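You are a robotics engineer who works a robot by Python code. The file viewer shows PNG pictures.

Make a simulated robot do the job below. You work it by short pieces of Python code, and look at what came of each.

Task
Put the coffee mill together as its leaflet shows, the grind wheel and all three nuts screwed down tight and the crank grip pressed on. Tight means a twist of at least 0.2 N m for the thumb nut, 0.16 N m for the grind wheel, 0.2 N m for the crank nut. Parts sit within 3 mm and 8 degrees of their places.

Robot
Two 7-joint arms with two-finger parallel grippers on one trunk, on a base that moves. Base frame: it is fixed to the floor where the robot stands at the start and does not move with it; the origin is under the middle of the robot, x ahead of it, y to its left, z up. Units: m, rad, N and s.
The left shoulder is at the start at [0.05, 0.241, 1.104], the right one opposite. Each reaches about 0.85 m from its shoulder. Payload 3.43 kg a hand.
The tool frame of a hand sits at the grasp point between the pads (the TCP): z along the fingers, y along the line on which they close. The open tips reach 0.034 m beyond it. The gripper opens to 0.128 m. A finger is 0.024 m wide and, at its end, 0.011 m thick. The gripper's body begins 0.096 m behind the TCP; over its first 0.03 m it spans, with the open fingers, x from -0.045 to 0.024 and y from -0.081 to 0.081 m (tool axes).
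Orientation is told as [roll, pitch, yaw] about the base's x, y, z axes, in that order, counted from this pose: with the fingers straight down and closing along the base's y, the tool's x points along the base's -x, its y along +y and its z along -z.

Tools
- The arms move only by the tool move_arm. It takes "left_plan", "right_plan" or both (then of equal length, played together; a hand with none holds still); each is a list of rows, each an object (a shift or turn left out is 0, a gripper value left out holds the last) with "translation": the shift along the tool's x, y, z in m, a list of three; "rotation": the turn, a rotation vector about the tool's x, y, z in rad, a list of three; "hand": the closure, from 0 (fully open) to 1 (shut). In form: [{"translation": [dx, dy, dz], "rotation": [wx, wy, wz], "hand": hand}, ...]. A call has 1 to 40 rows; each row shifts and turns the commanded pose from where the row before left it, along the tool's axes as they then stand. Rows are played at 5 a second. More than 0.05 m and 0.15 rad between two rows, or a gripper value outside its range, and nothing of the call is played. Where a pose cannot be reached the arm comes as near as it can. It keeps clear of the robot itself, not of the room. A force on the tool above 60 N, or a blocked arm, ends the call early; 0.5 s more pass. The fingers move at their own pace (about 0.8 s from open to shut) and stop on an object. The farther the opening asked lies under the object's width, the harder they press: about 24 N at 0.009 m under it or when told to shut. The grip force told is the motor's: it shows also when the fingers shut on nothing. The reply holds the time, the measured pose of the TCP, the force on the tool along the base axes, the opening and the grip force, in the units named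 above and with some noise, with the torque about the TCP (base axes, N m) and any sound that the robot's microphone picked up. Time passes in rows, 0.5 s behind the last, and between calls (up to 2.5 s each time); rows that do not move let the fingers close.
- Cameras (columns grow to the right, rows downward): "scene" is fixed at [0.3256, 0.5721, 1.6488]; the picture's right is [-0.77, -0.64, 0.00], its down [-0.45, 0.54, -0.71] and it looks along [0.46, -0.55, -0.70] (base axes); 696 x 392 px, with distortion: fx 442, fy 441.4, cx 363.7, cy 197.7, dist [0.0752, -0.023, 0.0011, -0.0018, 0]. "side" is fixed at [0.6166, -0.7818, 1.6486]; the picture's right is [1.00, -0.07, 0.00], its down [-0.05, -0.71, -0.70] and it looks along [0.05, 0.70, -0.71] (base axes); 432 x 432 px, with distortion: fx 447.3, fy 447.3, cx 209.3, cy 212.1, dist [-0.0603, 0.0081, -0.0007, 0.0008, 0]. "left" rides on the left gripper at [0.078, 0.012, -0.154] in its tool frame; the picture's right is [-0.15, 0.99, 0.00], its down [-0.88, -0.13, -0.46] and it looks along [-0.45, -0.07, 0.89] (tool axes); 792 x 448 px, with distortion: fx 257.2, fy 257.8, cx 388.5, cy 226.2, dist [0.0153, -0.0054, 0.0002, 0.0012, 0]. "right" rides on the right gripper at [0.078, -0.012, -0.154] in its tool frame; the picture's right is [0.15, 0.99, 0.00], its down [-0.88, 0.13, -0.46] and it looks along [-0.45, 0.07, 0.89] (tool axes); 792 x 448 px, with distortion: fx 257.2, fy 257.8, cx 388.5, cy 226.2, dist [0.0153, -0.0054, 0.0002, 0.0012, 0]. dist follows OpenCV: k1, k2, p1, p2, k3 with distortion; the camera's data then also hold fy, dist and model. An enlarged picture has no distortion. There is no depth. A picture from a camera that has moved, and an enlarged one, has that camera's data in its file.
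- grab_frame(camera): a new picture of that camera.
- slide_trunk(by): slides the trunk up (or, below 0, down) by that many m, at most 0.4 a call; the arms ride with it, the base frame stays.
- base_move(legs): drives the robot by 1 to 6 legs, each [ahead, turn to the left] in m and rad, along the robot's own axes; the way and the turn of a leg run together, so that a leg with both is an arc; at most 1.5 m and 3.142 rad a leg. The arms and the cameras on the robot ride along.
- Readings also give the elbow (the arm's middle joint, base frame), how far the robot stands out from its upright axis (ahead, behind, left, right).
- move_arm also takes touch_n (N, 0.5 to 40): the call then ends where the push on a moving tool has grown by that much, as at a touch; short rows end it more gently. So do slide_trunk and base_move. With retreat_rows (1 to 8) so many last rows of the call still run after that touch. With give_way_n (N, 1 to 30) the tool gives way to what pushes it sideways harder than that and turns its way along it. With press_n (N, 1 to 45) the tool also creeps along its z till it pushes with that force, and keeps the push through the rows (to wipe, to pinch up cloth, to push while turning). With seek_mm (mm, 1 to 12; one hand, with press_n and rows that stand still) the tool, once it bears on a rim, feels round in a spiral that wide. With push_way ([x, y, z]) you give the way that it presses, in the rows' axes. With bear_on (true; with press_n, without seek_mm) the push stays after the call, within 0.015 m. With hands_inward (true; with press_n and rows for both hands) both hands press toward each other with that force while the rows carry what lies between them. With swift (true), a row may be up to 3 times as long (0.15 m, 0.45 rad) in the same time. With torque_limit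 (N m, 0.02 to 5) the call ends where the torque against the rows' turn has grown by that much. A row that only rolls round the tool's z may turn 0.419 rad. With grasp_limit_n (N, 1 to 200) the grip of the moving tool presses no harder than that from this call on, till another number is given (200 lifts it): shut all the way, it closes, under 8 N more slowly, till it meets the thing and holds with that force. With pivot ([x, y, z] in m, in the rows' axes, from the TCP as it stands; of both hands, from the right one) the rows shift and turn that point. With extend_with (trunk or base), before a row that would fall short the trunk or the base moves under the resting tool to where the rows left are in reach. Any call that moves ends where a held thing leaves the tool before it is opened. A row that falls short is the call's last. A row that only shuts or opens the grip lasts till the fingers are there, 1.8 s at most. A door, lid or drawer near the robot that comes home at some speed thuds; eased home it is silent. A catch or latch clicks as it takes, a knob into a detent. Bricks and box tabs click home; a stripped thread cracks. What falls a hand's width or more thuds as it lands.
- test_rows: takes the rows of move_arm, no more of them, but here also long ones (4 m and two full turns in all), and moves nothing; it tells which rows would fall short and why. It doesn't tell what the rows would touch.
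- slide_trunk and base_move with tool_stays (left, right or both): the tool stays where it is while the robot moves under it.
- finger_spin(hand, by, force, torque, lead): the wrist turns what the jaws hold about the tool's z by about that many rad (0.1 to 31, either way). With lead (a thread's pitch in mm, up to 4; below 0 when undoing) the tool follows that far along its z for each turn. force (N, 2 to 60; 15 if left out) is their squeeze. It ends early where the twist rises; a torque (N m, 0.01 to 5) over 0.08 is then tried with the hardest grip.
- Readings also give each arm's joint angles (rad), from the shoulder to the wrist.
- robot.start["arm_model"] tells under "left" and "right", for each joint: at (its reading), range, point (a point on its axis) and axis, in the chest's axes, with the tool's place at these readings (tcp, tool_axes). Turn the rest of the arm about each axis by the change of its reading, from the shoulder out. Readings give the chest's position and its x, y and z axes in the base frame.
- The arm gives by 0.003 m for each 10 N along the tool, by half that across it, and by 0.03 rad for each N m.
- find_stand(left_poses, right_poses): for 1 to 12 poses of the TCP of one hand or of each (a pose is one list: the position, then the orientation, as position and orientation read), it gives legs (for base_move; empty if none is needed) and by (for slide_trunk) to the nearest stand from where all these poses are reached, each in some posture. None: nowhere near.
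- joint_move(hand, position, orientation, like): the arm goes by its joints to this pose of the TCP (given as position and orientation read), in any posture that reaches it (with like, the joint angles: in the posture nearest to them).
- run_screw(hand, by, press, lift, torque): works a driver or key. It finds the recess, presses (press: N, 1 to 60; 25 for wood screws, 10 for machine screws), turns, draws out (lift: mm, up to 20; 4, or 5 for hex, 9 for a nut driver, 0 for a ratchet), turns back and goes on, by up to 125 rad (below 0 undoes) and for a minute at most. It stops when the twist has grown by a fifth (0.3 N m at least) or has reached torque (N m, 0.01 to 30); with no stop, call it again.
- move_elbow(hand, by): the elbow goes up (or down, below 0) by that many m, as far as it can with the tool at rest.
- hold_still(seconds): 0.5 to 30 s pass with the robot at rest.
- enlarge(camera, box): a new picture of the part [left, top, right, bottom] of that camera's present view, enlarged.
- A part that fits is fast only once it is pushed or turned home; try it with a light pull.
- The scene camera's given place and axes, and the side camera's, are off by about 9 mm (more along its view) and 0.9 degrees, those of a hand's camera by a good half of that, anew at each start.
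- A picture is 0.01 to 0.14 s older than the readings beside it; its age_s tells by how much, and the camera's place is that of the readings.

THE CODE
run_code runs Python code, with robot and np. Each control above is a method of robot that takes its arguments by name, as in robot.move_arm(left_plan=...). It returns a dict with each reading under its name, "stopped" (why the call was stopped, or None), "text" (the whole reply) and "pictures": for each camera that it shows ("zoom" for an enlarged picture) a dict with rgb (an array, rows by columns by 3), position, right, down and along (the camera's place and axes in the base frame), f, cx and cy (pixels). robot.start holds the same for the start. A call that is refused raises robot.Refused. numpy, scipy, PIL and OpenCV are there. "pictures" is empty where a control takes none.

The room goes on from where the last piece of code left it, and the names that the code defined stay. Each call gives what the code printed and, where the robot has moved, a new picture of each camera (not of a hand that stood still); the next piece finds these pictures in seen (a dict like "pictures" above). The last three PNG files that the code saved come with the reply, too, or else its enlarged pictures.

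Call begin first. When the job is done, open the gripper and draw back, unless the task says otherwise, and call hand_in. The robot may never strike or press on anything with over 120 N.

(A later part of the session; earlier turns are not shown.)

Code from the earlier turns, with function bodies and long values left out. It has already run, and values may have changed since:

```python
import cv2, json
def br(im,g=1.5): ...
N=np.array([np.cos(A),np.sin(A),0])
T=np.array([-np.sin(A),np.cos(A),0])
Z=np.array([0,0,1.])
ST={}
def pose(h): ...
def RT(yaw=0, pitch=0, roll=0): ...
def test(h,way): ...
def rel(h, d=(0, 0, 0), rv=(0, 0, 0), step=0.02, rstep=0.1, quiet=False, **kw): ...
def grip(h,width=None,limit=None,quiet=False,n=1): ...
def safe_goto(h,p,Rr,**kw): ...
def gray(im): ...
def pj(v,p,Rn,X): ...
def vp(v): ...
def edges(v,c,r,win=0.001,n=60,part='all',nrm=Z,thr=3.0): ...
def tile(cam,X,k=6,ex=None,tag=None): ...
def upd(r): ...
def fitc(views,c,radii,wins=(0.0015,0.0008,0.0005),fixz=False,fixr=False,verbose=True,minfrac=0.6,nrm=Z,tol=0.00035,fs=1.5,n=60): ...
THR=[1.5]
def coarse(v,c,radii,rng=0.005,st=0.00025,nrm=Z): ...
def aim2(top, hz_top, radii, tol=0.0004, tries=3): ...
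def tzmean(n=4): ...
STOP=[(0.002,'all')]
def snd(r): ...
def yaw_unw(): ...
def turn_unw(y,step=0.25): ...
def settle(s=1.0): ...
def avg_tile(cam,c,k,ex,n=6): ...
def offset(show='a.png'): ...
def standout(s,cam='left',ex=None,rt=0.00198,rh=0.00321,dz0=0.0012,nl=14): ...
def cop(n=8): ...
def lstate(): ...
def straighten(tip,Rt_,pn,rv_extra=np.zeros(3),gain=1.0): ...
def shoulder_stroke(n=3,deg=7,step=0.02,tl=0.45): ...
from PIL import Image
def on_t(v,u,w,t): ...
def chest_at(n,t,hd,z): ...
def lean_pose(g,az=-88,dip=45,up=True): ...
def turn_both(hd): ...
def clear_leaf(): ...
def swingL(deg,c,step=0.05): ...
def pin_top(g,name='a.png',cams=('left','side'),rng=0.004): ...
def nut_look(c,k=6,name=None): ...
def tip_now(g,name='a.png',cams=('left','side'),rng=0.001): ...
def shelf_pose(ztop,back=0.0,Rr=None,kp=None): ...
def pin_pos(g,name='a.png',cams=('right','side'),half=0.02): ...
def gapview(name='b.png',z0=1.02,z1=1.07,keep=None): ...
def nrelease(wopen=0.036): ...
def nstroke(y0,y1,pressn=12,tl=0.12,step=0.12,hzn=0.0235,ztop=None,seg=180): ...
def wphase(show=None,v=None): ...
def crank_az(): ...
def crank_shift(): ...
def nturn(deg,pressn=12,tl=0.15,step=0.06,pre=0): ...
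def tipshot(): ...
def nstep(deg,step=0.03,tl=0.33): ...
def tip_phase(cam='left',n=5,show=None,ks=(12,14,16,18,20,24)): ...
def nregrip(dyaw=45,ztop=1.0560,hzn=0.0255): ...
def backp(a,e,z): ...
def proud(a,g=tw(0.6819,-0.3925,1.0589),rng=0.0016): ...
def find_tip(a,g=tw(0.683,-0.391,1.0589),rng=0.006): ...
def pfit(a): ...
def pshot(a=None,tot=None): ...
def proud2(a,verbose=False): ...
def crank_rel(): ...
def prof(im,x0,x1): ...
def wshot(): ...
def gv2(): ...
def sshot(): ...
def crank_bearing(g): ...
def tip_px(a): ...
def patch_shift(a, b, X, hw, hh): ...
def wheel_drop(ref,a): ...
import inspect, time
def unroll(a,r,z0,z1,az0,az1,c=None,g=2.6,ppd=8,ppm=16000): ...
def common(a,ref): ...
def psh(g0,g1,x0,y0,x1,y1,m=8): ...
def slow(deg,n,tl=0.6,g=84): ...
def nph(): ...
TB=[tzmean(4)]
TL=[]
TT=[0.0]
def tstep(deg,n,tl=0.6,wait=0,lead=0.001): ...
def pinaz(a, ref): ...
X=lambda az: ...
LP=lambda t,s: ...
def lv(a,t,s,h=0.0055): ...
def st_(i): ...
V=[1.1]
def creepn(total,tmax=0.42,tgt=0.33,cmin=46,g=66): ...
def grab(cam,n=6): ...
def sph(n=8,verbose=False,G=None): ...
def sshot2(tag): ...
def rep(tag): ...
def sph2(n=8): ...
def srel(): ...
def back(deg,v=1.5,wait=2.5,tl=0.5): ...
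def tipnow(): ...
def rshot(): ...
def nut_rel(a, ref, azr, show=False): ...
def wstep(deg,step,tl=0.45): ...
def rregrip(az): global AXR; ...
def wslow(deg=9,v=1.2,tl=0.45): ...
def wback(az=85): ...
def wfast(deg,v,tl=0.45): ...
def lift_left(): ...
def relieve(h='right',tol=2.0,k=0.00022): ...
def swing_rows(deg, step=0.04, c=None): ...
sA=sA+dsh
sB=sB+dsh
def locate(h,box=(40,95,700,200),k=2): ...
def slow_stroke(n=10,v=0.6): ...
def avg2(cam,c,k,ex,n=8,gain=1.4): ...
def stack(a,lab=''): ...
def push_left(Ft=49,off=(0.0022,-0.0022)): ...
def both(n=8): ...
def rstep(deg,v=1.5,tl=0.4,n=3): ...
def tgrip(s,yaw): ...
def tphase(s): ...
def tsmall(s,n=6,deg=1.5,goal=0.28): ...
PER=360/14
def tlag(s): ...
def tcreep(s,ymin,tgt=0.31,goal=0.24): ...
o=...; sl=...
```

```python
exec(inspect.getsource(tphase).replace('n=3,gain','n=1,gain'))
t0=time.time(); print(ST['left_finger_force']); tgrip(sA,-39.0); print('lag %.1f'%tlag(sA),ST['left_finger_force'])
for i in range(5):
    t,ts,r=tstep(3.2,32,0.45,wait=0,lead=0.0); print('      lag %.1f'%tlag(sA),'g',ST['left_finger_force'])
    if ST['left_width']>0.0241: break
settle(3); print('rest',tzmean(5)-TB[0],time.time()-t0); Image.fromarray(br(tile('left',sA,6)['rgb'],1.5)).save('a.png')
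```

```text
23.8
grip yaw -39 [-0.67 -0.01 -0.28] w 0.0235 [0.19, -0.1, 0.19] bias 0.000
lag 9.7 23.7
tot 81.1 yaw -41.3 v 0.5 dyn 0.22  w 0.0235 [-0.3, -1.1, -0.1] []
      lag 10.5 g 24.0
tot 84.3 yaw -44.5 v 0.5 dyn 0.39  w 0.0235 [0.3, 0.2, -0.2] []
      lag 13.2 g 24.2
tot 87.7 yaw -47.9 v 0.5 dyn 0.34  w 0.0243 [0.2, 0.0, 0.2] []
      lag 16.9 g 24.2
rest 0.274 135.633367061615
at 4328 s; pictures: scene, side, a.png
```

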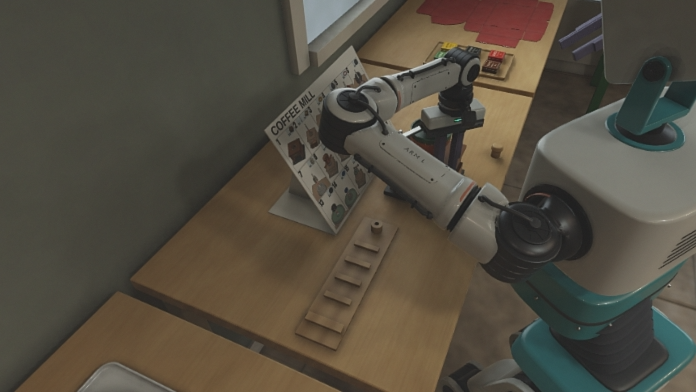

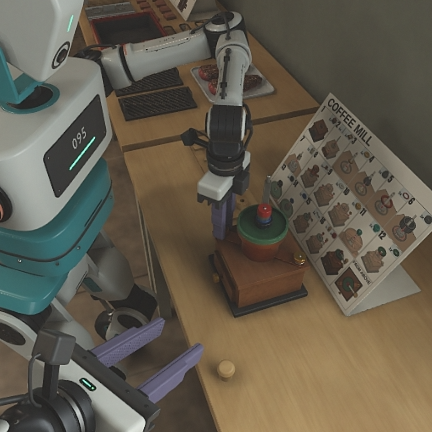

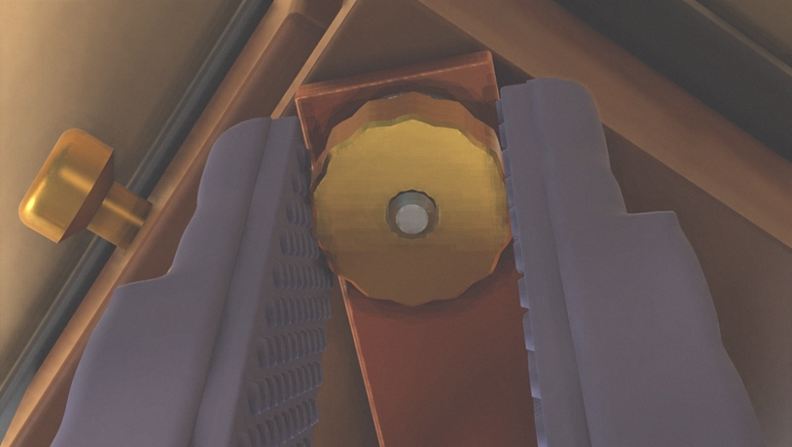

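```python
grip('left',0.033,n=2,quiet=True); turn_unw(-45,0.1)
rel('left',(0,0,1.12-pose('left')[0][2]),step=0.015,quiet=True)
safe_goto('left',np.r_[sB[:2],1.12],RT(-45),quiet=True)
r=safe_goto('left',np.r_[sB[:2],1.002],RT(-45),step=0.012,touch_n=4); assert not r['stopped']; settle(0.6)
print(aim2(sB,0.040,STOP,tol=0.0007,tries=2))
a=tile('left',sB,5); Image.fromarray(br(a['rgb'],1.3)).save('a.png'); print(test('left',[(np.r_[sB[:2],0.984],RT(-8)),(np.r_[sB[:2],0.984],RT(-68))])['text'][:200])
tgrip(sB,-8); print('lag %.1f'%tlag(sB))
```

```text
left ntz [ 0.7449 -0.4481  1.0016] ori [  0.    0.1 -45. ] F [0.5, 0.3, 0.5] w 0.033 g 0.0 q [ 1.76  0.04 -1.7   0.87  1.79 -1.61  0.65]
  >> left joints allow a turn about the tool's z of: [3.665, -2.443]
[-0.06 -0.93 -0.46]
every row is in reach
   went down 18.0 of 17.8 mm
grip yaw -8 [-0.25  0.2   0.99] w 0.0245 [0.03, -0.07, 0.07] bias 0.003
lag 8.5
at 4351 s; pictures: scene, left, side, a.png
```

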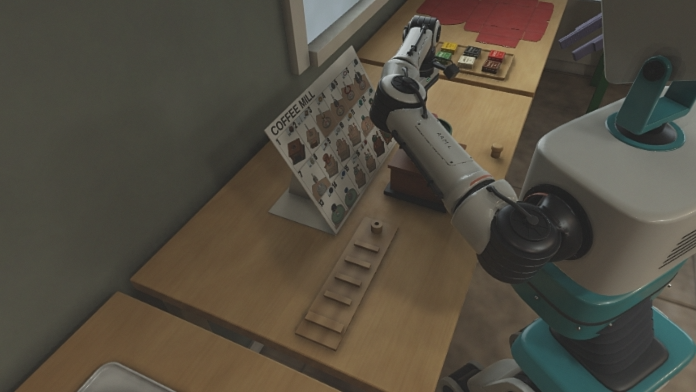

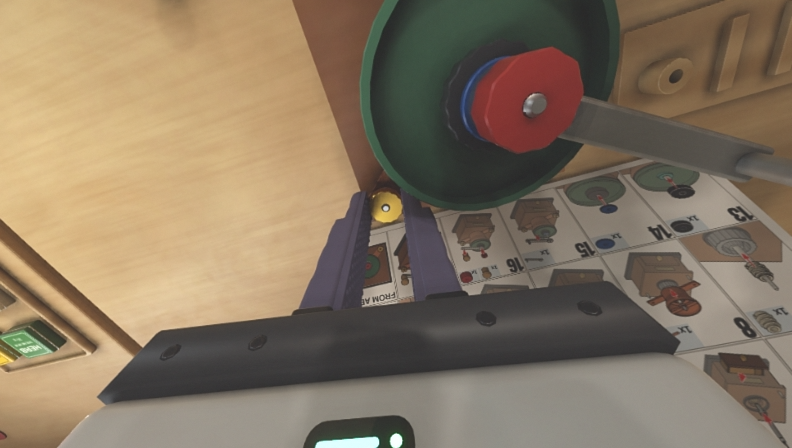

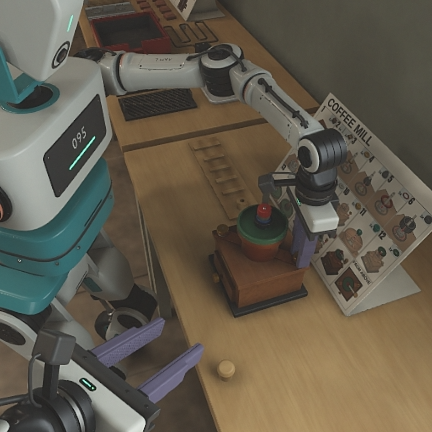

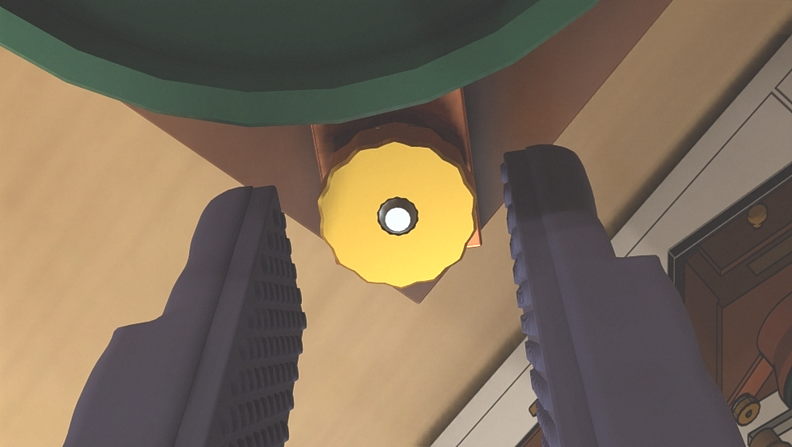

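```python
t0=time.time(); TT[0]=0.0
for i in range(3):
    t,ts,r=tstep(7,16,0.40,wait=0,lead=0.0); print('      lag %.1f'%tlag(sB))
    if r['stopped']: break
settle(3); print('rest',tzmean(4)-TB[0],time.time()-t0); Image.fromarray(br(tile('left',sB,6)['rgb'],1.1)).save('a.png')
```

```text
tot 7.0 yaw -15.2 v 2.2 dyn 0.02  w 0.024 [-0.4, 0.3, 0.4] []
      lag 15.1
tot 13.8 yaw -21.9 v 2.2 dyn 0.17  w 0.0235 [-0.7, 0.1, 0.4] []
      lag 21.6
tot 20.3 yaw -28.5 v 2.2 dyn 0.32  w 0.0235 [-0.8, 0.4, -1.1] []
      lag 23.7
rest 0.08499999999999999 72.08158898353577
at 4366 s; pictures: scene, left, side, a.png
```

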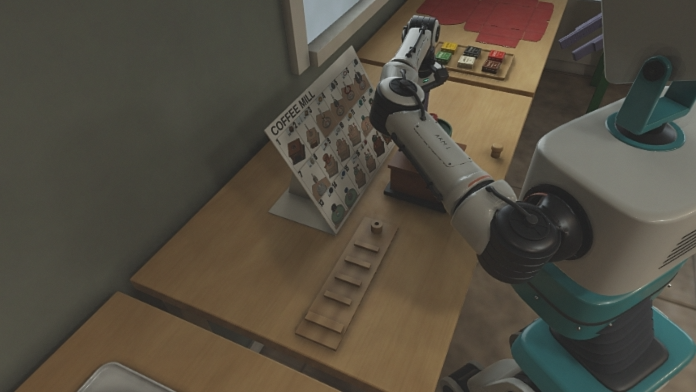

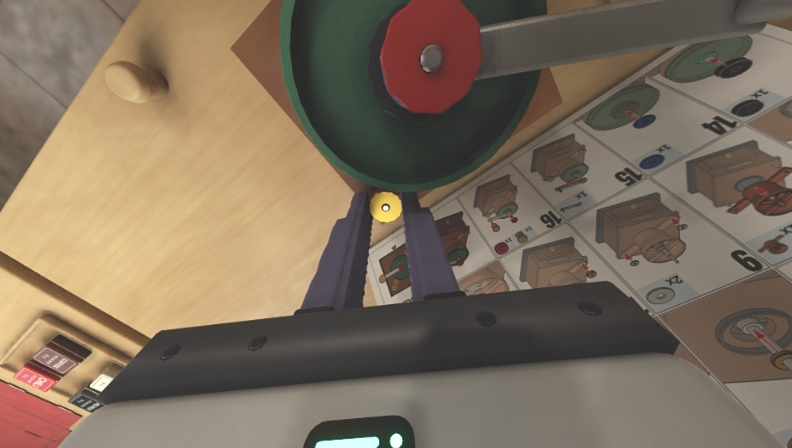

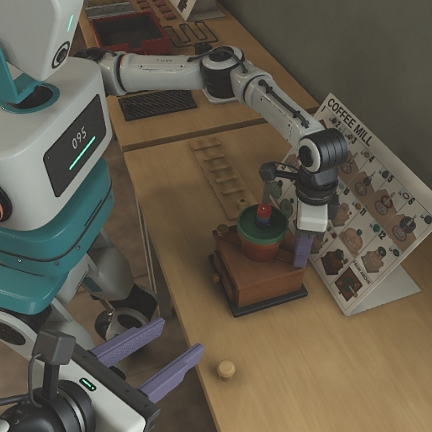

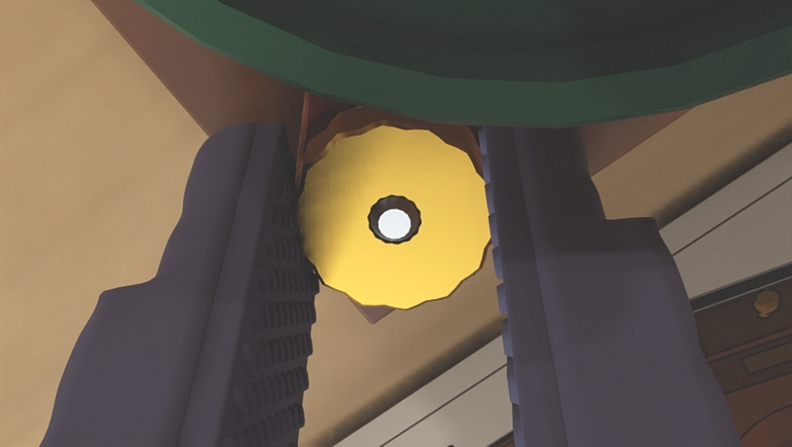

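```python
t0=time.time(); TT[0]=5.0
exec(inspect.getsource(tcreep).replace('0.35,1.3','0.4,1.9').replace('k%3==0','k%5==0'))
V[0]=1.8; o,sl=tcreep(sB,-66,tgt=0.32); print(o,sl,time.time()-t0)
if o=='end':
    tgrip(sB,yaw_unw()+45+sl+1.0); o,sl=tcreep(sB,-66,tgt=0.32); print(o,sl,time.time()-t0)
Image.fromarray(br(tile('left',sB,6)['rgb'],1.1)).save('a.png')
```

```text
tot 41 yaw -67 v 1.82 [0.19, 0.35, 0.42] rest 0.096 slip 1.7 w 0.0236 []
end 1.670675189704717 132.61459016799927
grip yaw -19 [-0.13  0.26 -0.72] w 0.0232 [-0.08, -0.19, 0.24] bias -0.007
tot 62 yaw -44 v 1.56 [0.32, 0.42] rest 0.132 slip 2.6 w 0.0236 []
tot 71 yaw -54 v 1.33 [0.24] rest 0.146 slip 4.5 w 0.0238 []
pads 4.508027127233753 293.6860022544861
at 4449 s; pictures: scene, left, side, a.png
```

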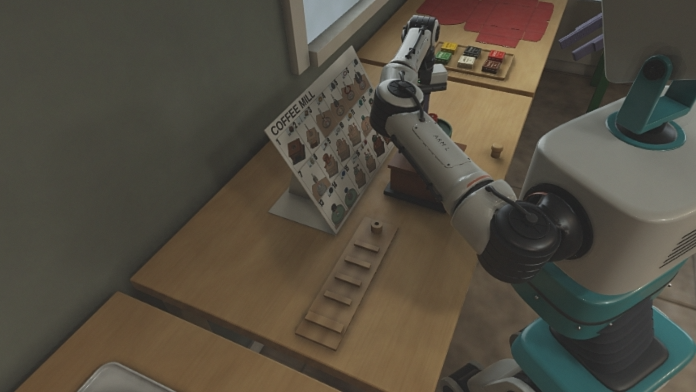

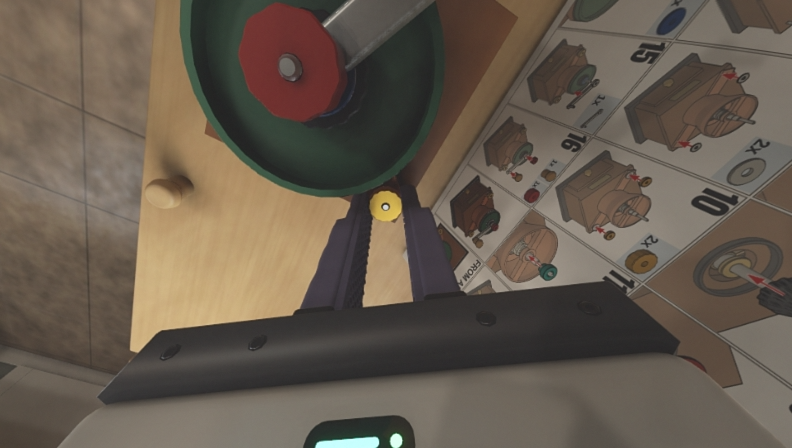

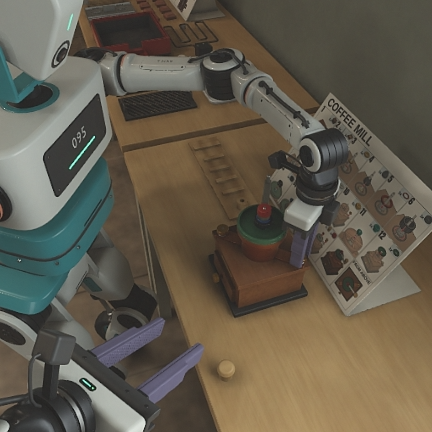

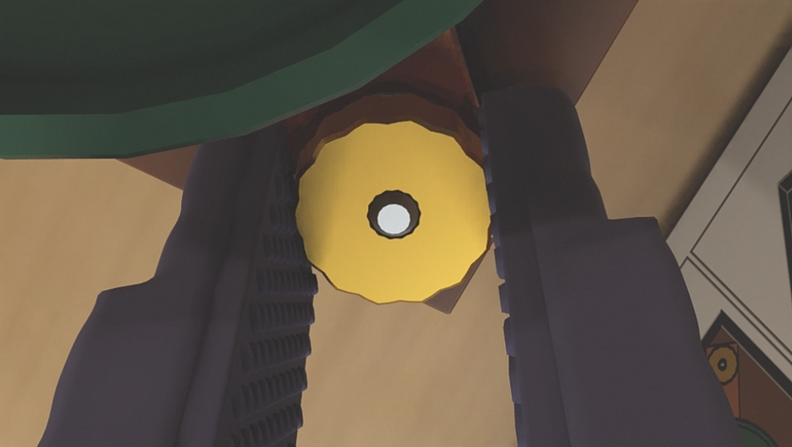

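```python
t0=time.time()
tgrip(sB,yaw_unw()+45+3.5); V[0]=1.0
exec(inspect.getsource(tcreep).replace('0.35,1.3','0.4,1.15').replace('k%3==0','k%4==0').replace('slip>3','slip>3.8')) if False else None
def tcreep2(s,ymin,v=1.0):
    l0=tlag(s); k=0
    while yaw_unw()-ymin>1.5:
        n=35; deg=min(v*7,yaw_unw()-ymin); y0=yaw_unw(); k+=1
        r=upd(robot.move_arm(left_plan=[{'rotation':[0,0,round(np.radians(deg)/n,4)]}]*n,torque_limit=0.42)); t=r['left_torque'][2]-TB[0]; TT[0]+=y0-yaw_unw()
        sd=[x[:80] for x in snd(r) if 'joints allow' not in x]; slip=(tlag(s)-l0+5)%PER-5; print('tot %.0f yaw %.0f dyn %.2f slip %.1f'%(TT[0]-slip,yaw_unw(),t,slip),'w',ST['left_width'],sd)
        if np.hypot(*r['left_contact_force'][:2])>6 or sd or slip>3.5: break
    settle(3.0); print('rest %.3f'%(tzmean(4)-TB[0])); TT[0]-=slip; return slip
sl=tcreep2(sB,-64); print(time.time()-t0); Image.fromarray(br(tile('left',sB,6)['rgb'],1.1)).save('a.png')
```

```text
grip yaw -6 [-1.33  0.36  2.34] w 0.0236 [0.32, -0.54, 0.0] bias 0.013
tot 76 yaw -12 dyn 0.25 slip 1.0 w 0.0237 []
tot 82 yaw -19 dyn 0.26 slip 1.8 w 0.0237 []
tot 88 yaw -26 dyn 0.28 slip 3.1 w 0.0234 []
tot 93 yaw -33 dyn 0.30 slip 4.9 w 0.0242 []
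rest 0.147
143.84790134429932
at 4498 s; pictures: scene, left, side, a.png
```

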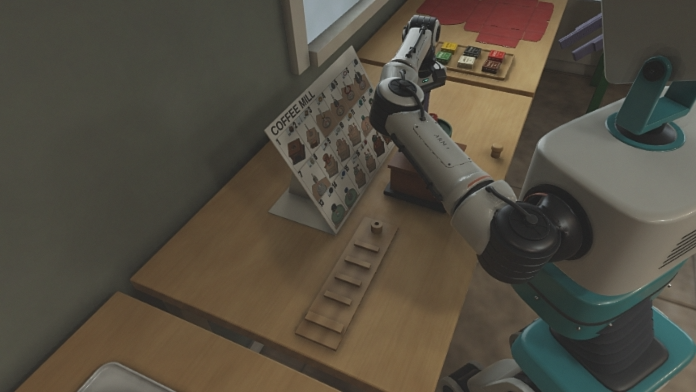

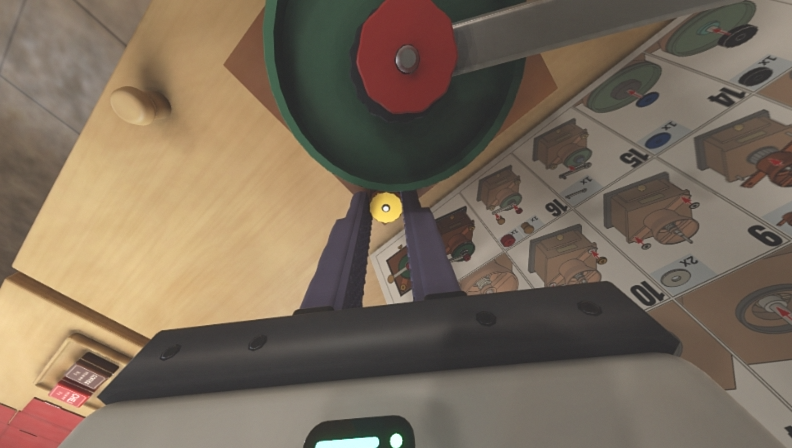

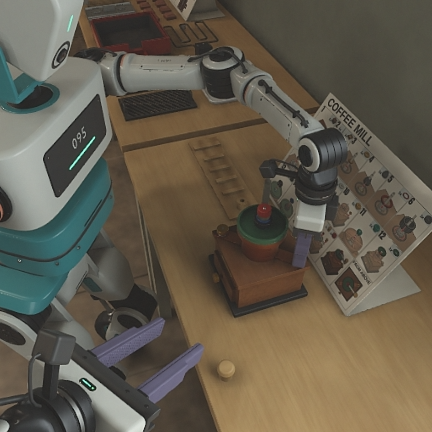

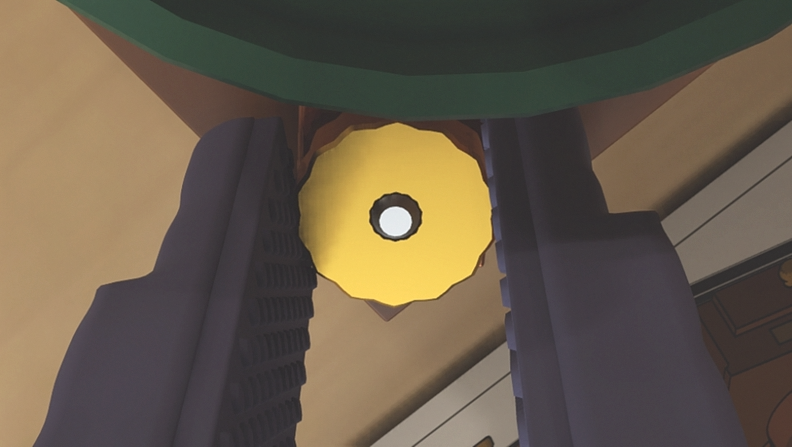

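```python
t0=time.time()
tgrip(sB,-28.5); print('lag %.1f'%tlag(sB)); sl=tcreep2(sB,-66,v=0.8); print(time.time()-t0); Image.fromarray(br(tile('left',sB,6)['rgb'],1.1)).save('a.png')
```

```text
grip yaw -29 [ 0.46  0.23 -0.45] w 0.0234 [0.02, -0.55, 0.15] bias 0.007
lag 11.2
tot 94 yaw -34 dyn 0.16 slip 4.0 w 0.0237 []
rest 0.155
78.05649590492249
at 4525 s; pictures: scene, side, a.png
```

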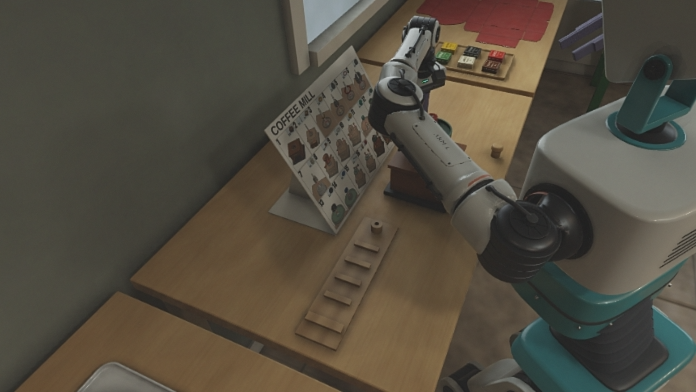

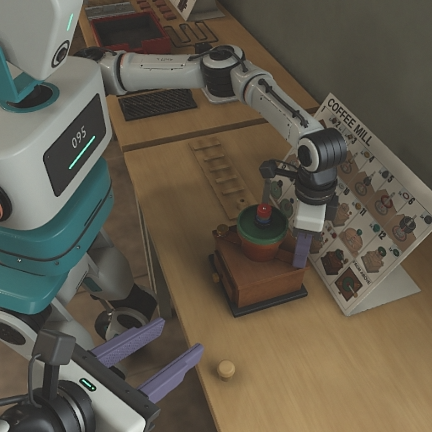

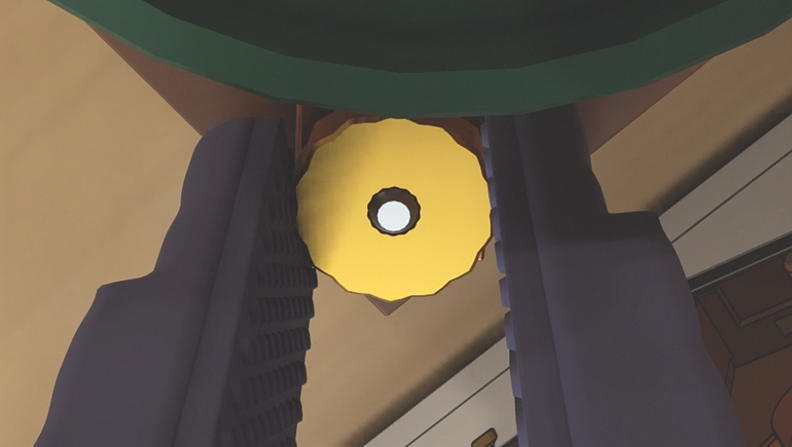

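```python
t0=time.time()
tgrip(sB,-29.0); print('lag %.1f'%tlag(sB),'nut',tphase(sB))
for i in range(6):
    t,ts,r=tstep(1.0,6,0.45,wait=0,lead=0.0); settle(1.5); ts=tzmean(3)-TB[0]; print('      rest %.3f'%ts,'w',ST['left_width'],'nut',tphase(sB))
    if ts>0.30 or ST['left_width']>0.0239: break
print(time.time()-t0); Image.fromarray(br(tile('left',sB,6)['rgb'],1.1)).save('a.png')
```

```text
grip yaw -29 [0.45 0.22 0.76] w 0.0233 [0.17, -0.63, 0.0] bias 0.005
lag 10.1 nut (6.9, 0.24)
tot 94.7 yaw -29.2 v 0.8 dyn 0.20  w 0.0233 [-0.5, -0.1, 2.5] []
      rest 0.168 w 0.0233 nut (6.6, 0.25)
tot 95.4 yaw -30.1 v 0.8 dyn 0.23  w 0.0233 [0.5, 0.4, 2.9] []
      rest 0.165 w 0.0233 nut (6.4, 0.24)
tot 96.1 yaw -31.0 v 0.8 dyn 0.21  w 0.0234 [0.2, 0.1, 3.5] []
      rest 0.168 w 0.0234 nut (6.1, 0.25)
tot 96.7 yaw -32.1 v 0.8 dyn 0.30  w 0.0234 [0.2, 0.1, -0.3] []
      rest 0.148 w 0.0238 nut (6.2, 0.25)
tot 97.6 yaw -33.2 v 0.8 dyn 0.20  w 0.0234 [-0.4, -0.4, 0.2] []
      rest 0.145 w 0.0234 nut (5.9, 0.25)
tot 98.7 yaw -34.5 v 0.8 dyn 0.21  w 0.0235 [-0.3, 0.1, 2.8] []
      rest 0.155 w 0.0235 nut (5.2, 0.25)
121.2729229927063
at 4562 s; pictures: scene, side, a.png
```

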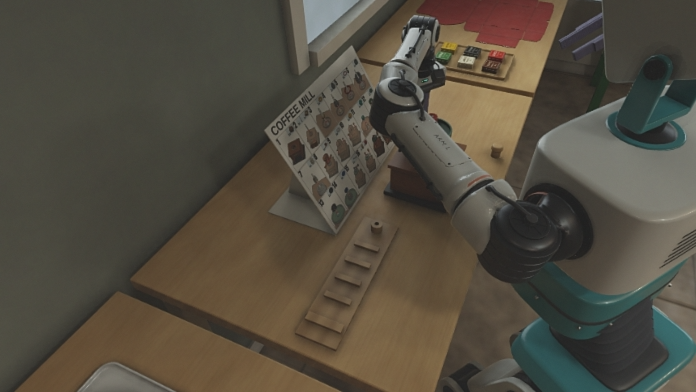

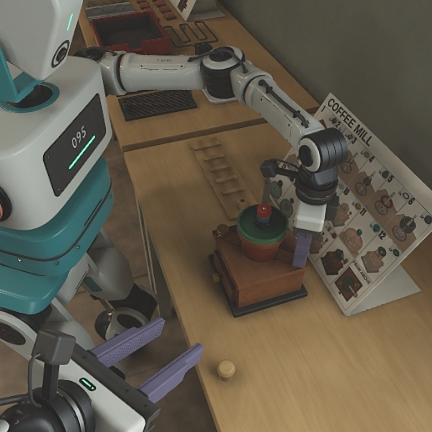

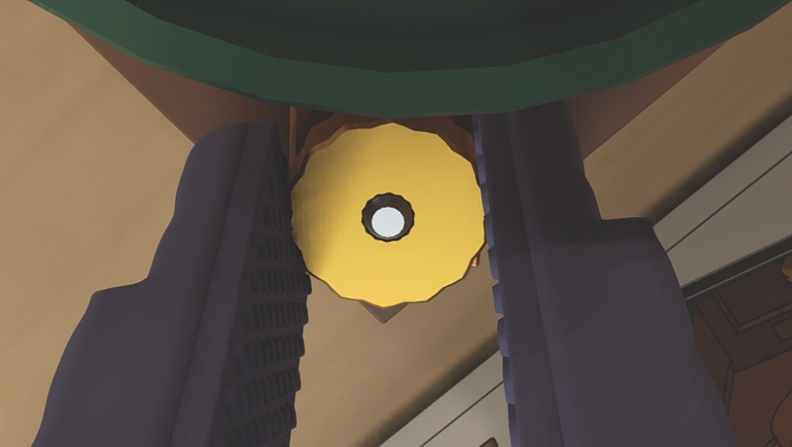

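```python
t0=time.time(); a0=tile('left',sB,6); p0=tphase(sB); y0=yaw_unw()
for i in range(2): t,ts,r=tstep(3.0,30,0.45,wait=0,lead=0.0)
a1=tile('left',sB,6); print(p0,tphase(sB),y0,yaw_unw()); print([round(tzmean(2)-TB[0],2) for i in range(4)])
i0=common(a0,a0); i1=common(a1,a0); q=pj(a0,*vp(a0),sB)[0].astype(int); cr=lambda im:cv2.resize(br(im[q[1]-125:q[1]+115,q[0]-130:q[0]+130],1.1),None,fx=2.6,fy=2.6,interpolation=cv2.INTER_CUBIC)
g0=gray(cr(i0)); g1=gray(cr(i1)); Image.fromarray(np.hstack([cr(i0),cr(i1),np.dstack([g0,g1,g1]).astype(np.uint8)])).save('a.png'); print(time.time()-t0)
```

```text
tot 101.3 yaw -37.4 v 0.5 dyn 0.20  w 0.0239 [-0.1, 1.1, -0.1] []
tot 104.4 yaw -40.5 v 0.5 dyn 0.28  w 0.0245 [-0.7, 0.1, 0.6] []
(5.2, 0.25) (3.9, 0.25) -34.773269254934895 -40.50284720624315
[0.2, 0.14, 0.2, 0.15]
60.33371138572693
at 4578 s; pictures: scene, left, side
```

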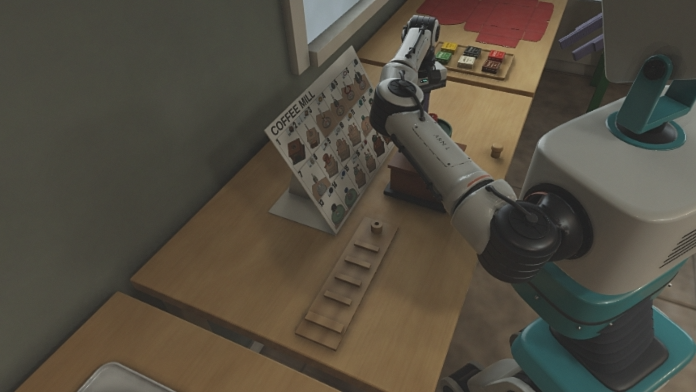

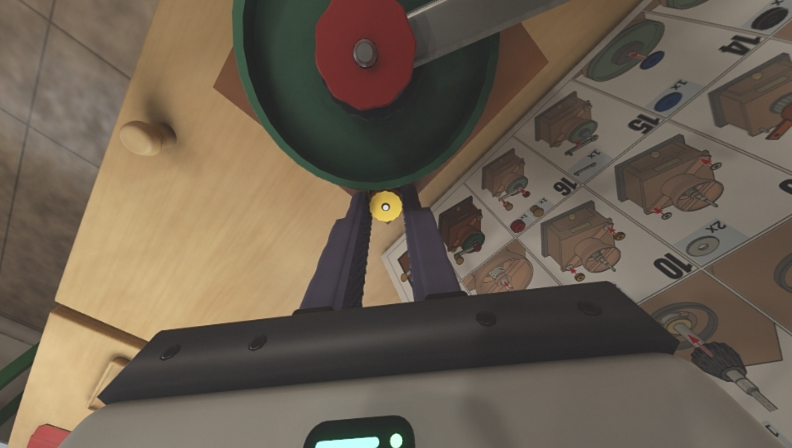

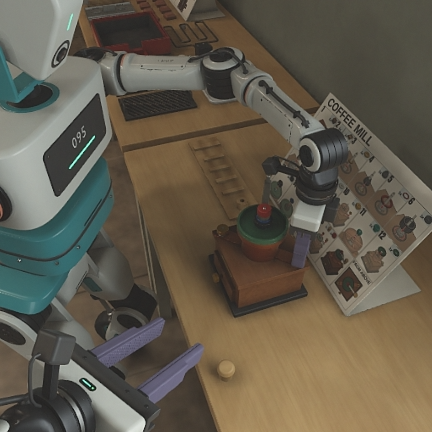

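```python
import inspect
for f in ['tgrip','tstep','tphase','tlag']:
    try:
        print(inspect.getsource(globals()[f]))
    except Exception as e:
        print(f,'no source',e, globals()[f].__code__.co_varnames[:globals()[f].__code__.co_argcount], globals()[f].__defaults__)
print(TB, sB)
print(pose('left'))
```

```text
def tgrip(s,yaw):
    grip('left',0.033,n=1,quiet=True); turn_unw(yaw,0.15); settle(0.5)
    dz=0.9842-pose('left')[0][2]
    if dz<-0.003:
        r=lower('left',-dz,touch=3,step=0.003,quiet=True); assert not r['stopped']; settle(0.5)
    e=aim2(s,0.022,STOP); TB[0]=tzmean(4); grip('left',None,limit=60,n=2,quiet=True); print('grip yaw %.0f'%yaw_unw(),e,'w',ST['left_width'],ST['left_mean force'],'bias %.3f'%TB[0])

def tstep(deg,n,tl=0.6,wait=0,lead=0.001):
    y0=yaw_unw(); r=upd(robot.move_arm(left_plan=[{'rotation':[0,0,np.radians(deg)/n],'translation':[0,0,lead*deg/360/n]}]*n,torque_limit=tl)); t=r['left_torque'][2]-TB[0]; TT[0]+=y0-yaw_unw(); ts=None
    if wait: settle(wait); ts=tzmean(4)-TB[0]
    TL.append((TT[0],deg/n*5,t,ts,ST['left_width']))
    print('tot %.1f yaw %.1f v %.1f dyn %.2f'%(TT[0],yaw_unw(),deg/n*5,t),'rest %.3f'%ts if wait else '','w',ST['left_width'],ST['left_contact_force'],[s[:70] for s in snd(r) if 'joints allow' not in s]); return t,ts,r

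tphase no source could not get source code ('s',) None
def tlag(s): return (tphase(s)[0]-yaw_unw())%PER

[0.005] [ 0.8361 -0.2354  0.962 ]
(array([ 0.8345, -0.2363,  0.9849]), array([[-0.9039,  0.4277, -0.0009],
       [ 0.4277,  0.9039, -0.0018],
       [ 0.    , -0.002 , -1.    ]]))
at 4578 s; pictures: none, as the robot has not moved
```

```python
print(STOP, PER)
tgrip(sB,-31)
print(tphase(sB), tlag(sB))
for i in range(2):
    tstep(3.2,32,0.45,wait=1.5,lead=0.0)
    print(tphase(sB), tlag(sB))
```

```text
[(0.002, 'all')] 25.714285714285715
grip yaw -31 [ 0.53 -0.58 -1.12] w 0.0231 [0.15, 0.43, 0.01] bias 0.010
(3.9, 0.25) 9.406645210838086
tot 107.0 yaw -34.3 v 0.5 dyn 0.32 rest 0.135 w 0.0232 [-0.4, -1.2, 0.8] []
(3.3, 0.25) 11.900617304544518
tot 109.7 yaw -37.1 v 0.5 dyn 0.23 rest 0.135 w 0.0236 [-0.4, -0.5, 0.3] []
(2.8, 0.25) 14.150814721172466
at 4612 s; pictures: scene, left, side, 8351_zoom.png, 8358_zoom.png, 8359_zoom.png
```

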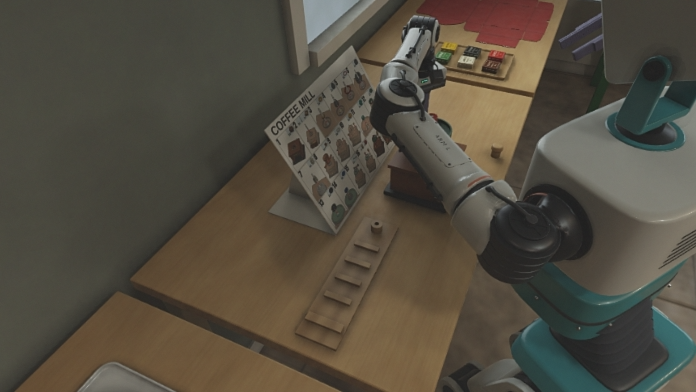

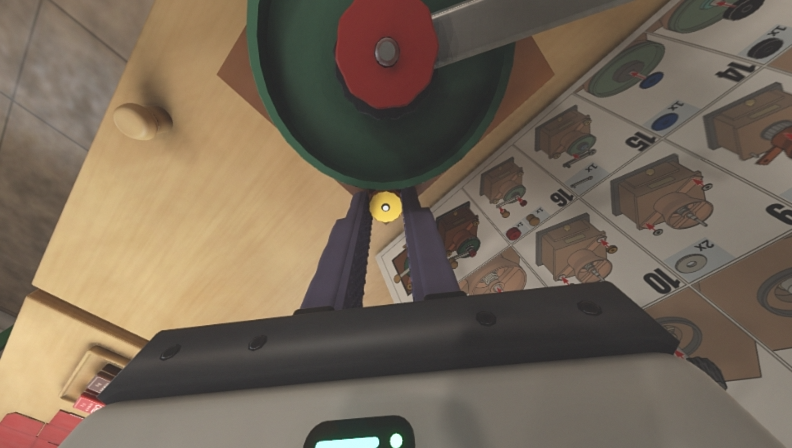

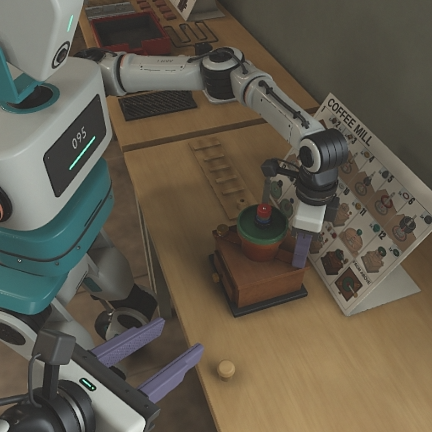

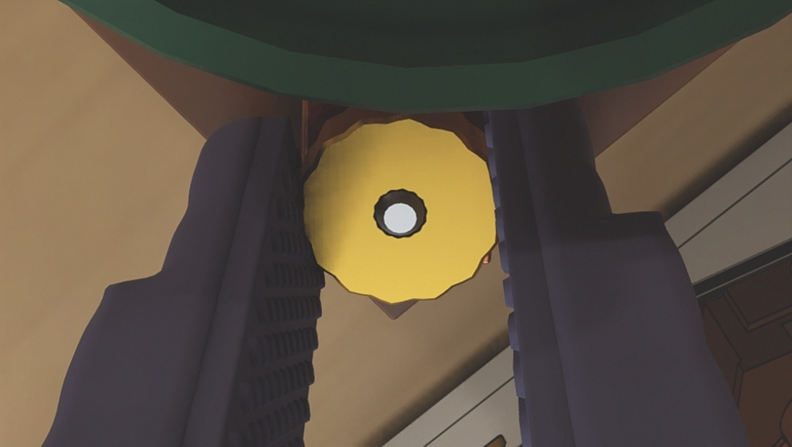

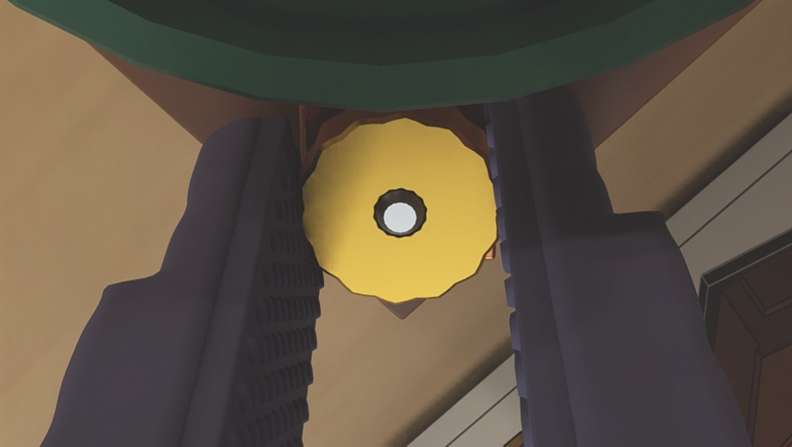

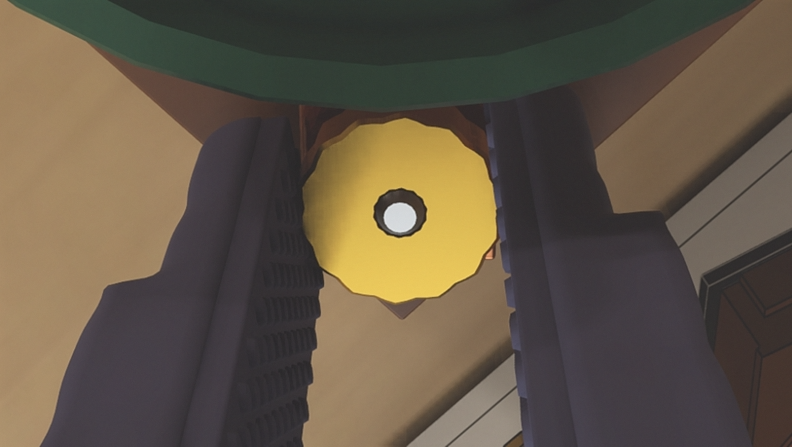

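```python
def tstroke(s,deg=5.0,n=12,tl=0.45,pre=1.0):
    ph=tphase(s)[0]
    yf=ph-10.6
    while yf>-20: yf-=PER
    while yf<-20-PER: yf+=PER
    return yf
yf=-33.6
for i in range(2):
    p0=tphase(sB)[0]
    tgrip(sB,yf+1.0)
    print('z',pose('left')[0][2])
    tstep(4.0,10,0.5,wait=0,lead=0.0)
    tstep(2.0,5,0.5,wait=0,lead=0.0)
    p1=tphase(sB)[0]; d=(p0-p1+PER/2)%PER-PER/2; yf-=d
    print('phase',p0,p1,'adv',d,'yf',yf)
```

```text
grip yaw -33 [ 0.05  0.22 -0.12] w 0.0234 [0.31, 0.26, 0.49] bias -0.005
z 0.9836
tot 112.9 yaw -35.8 v 2.0 dyn 0.35  w 0.0235 [-0.6, 0.7, 0.6] []
tot 115.1 yaw -38.0 v 2.0 dyn 0.41  w 0.0236 [0.3, -1.0, 0.3] []
phase 2.8 1.7 adv 1.0999999999999996 yf -34.7
grip yaw -34 [-0.16  0.29 -0.28] w 0.0234 [0.11, 0.22, 0.03] bias -0.002
z 0.984
tot 117.9 yaw -36.8 v 2.0 dyn 0.42  w 0.0235 [-0.7, -0.6, 0.9] []
tot 119.8 yaw -38.6 v 2.0 dyn 0.42  w 0.0235 [-0.4, 0.3, -0.8] []
phase 1.7 25.1 adv 2.314285714285713 yf -37.01428571428572
at 4632 s; pictures: scene, side, 8374_zoom.png, 8378_zoom.png, 8386_zoom.png
```

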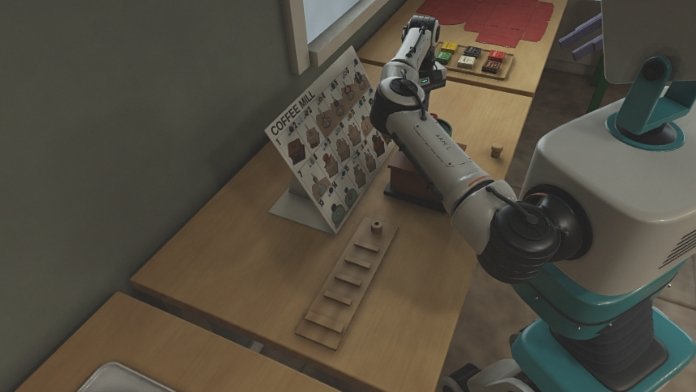

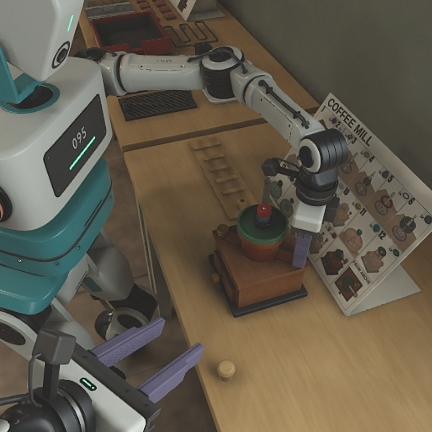

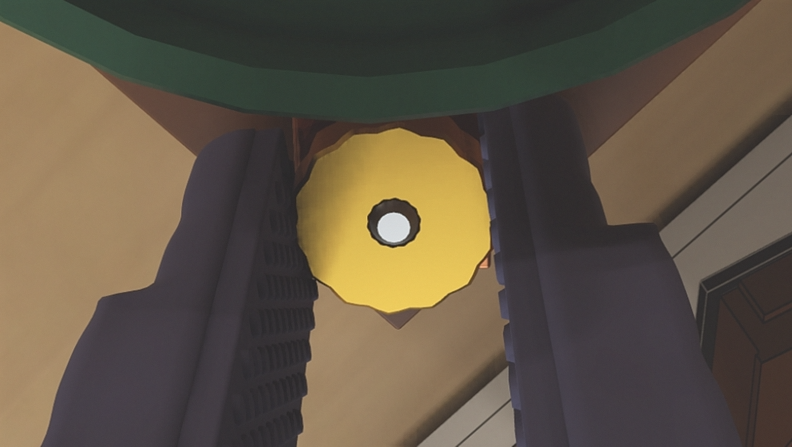

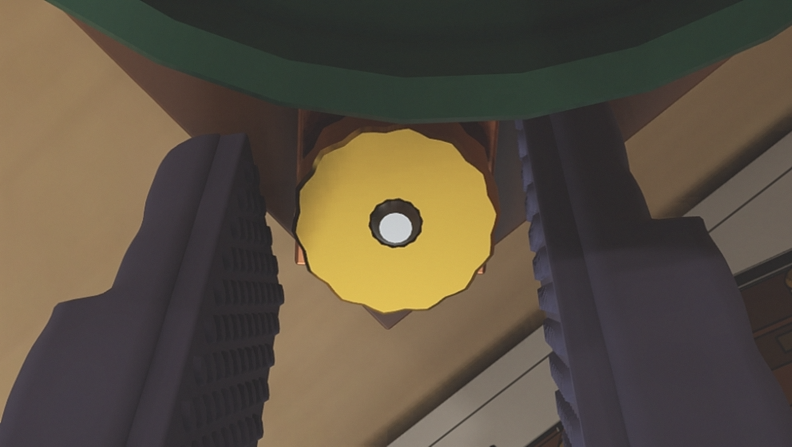

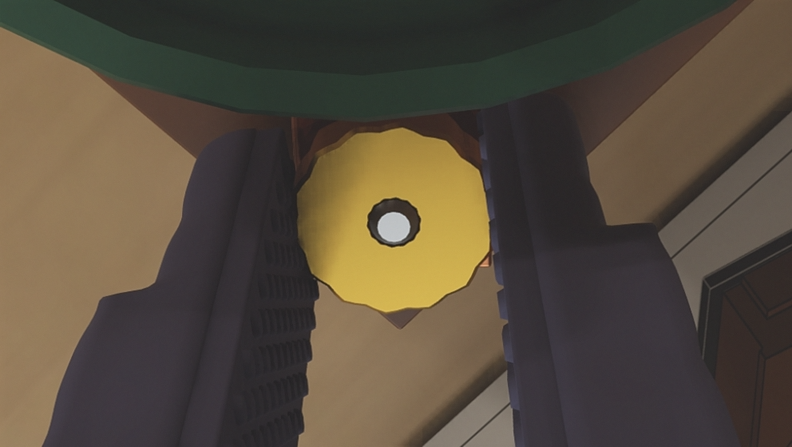

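```python
print('rest now',tzmean(4)-TB[0], ST['left_width'])
for i in range(2):
    p0=tphase(sB)[0]
    tstep(3.2,32,0.5,wait=1.5,lead=0.0)
    p1=tphase(sB)[0]; d=(p0-p1+PER/2)%PER-PER/2; yf-=d
    print('phase',p0,p1,'adv',d,'yf',yf)
```

```text
rest now 0.2025 0.0235
tot 122.9 yaw -42.4 v 0.5 dyn 0.23 rest 0.193 w 0.0235 [0.4, -1.5, -0.2] []
phase 24.7 21.9 adv 2.8000000000000007 yf -39.81428571428572
tot 126.0 yaw -45.5 v 0.5 dyn 0.35 rest 0.270 w 0.0237 [0.3, 0.4, -0.5] []
phase 21.8 23.1 adv -1.3000000000000007 yf -38.51428571428572
at 4656 s; pictures: scene, left, side, 8399_zoom.png, 8400_zoom.png, 8407_zoom.png
```

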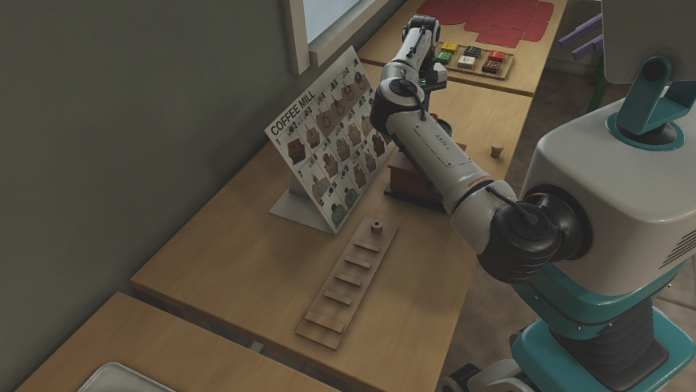

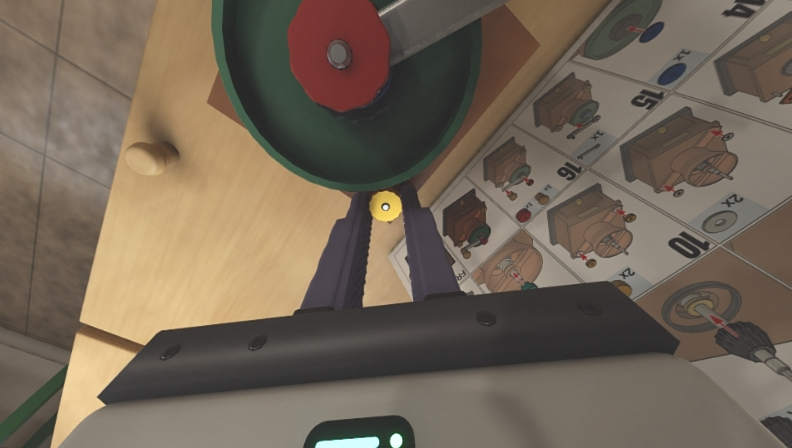

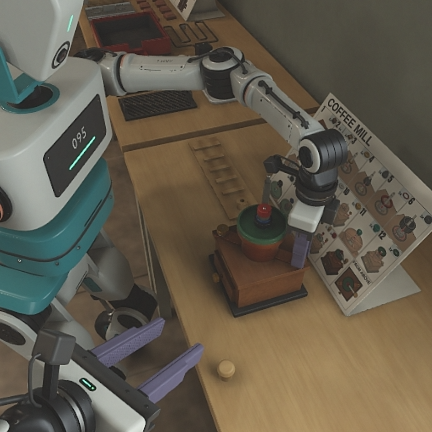

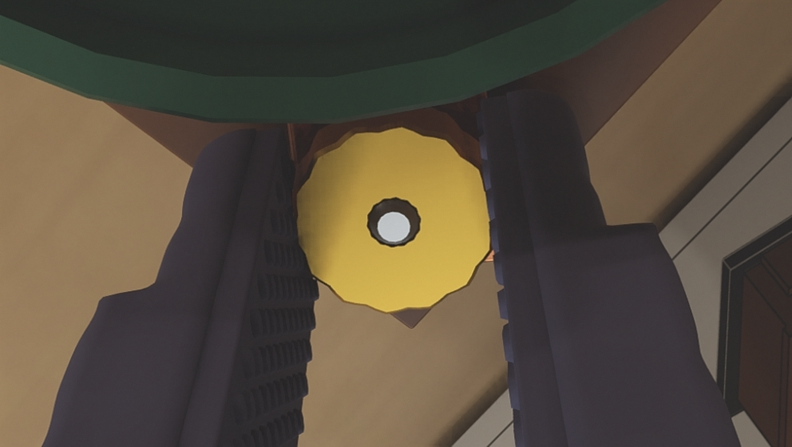

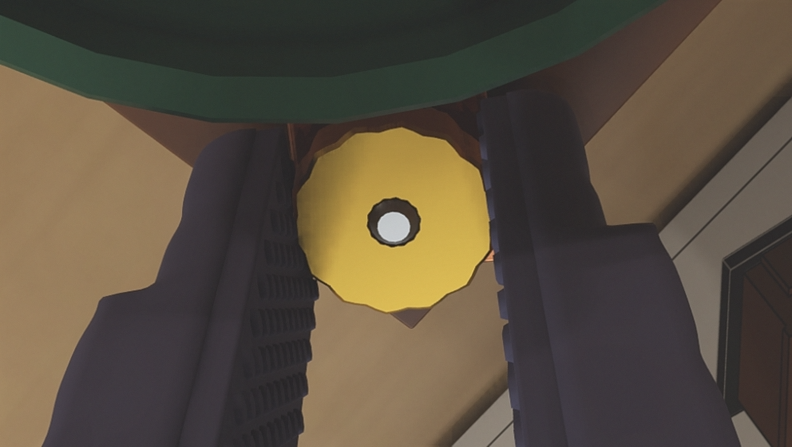

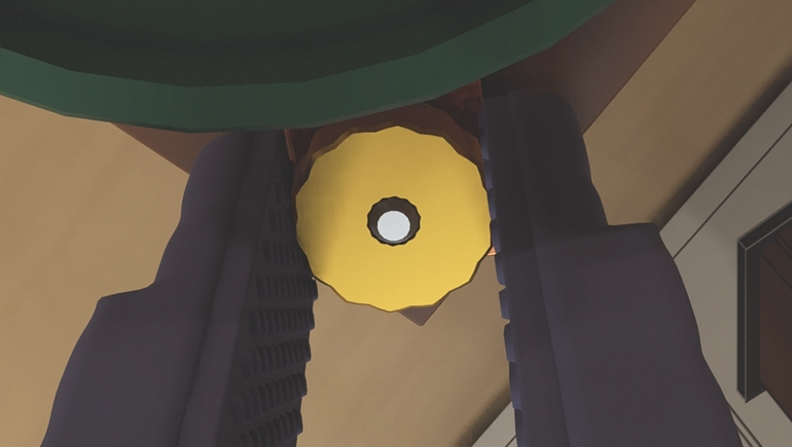

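```python
print('rest now',tzmean(4)-TB[0], ST['left_width'], tphase(sB))
tgrip(sB,-39.5)
p0=tphase(sB)[0]
tstep(2.4,12,0.45,wait=1.5,lead=0.0)
p1=tphase(sB)[0]
tstep(1.6,16,0.45,wait=2.0,lead=0.0)
p2=tphase(sB)[0]
print(p0,p1,p2,'rest',tzmean(4)-TB[0])
```

```text
rest now 0.245 0.0237 (20.6, 0.25)
grip yaw -40 [0.18 0.11 0.76] w 0.0233 [0.07, -0.11, 0.1] bias -0.005
tot 127.7 yaw -41.4 v 1.0 dyn 0.30 rest 0.263 w 0.0233 [0.6, 0.1, -0.1] []
tot 128.9 yaw -42.9 v 0.5 dyn 0.41 rest 0.347 w 0.0234 [-0.4, 0.2, 0.1] []
20.7 24.3 20.6 rest 0.33
at 4681 s; pictures: scene, side, 8426_zoom.png, 8433_zoom.png, 8440_zoom.png
```

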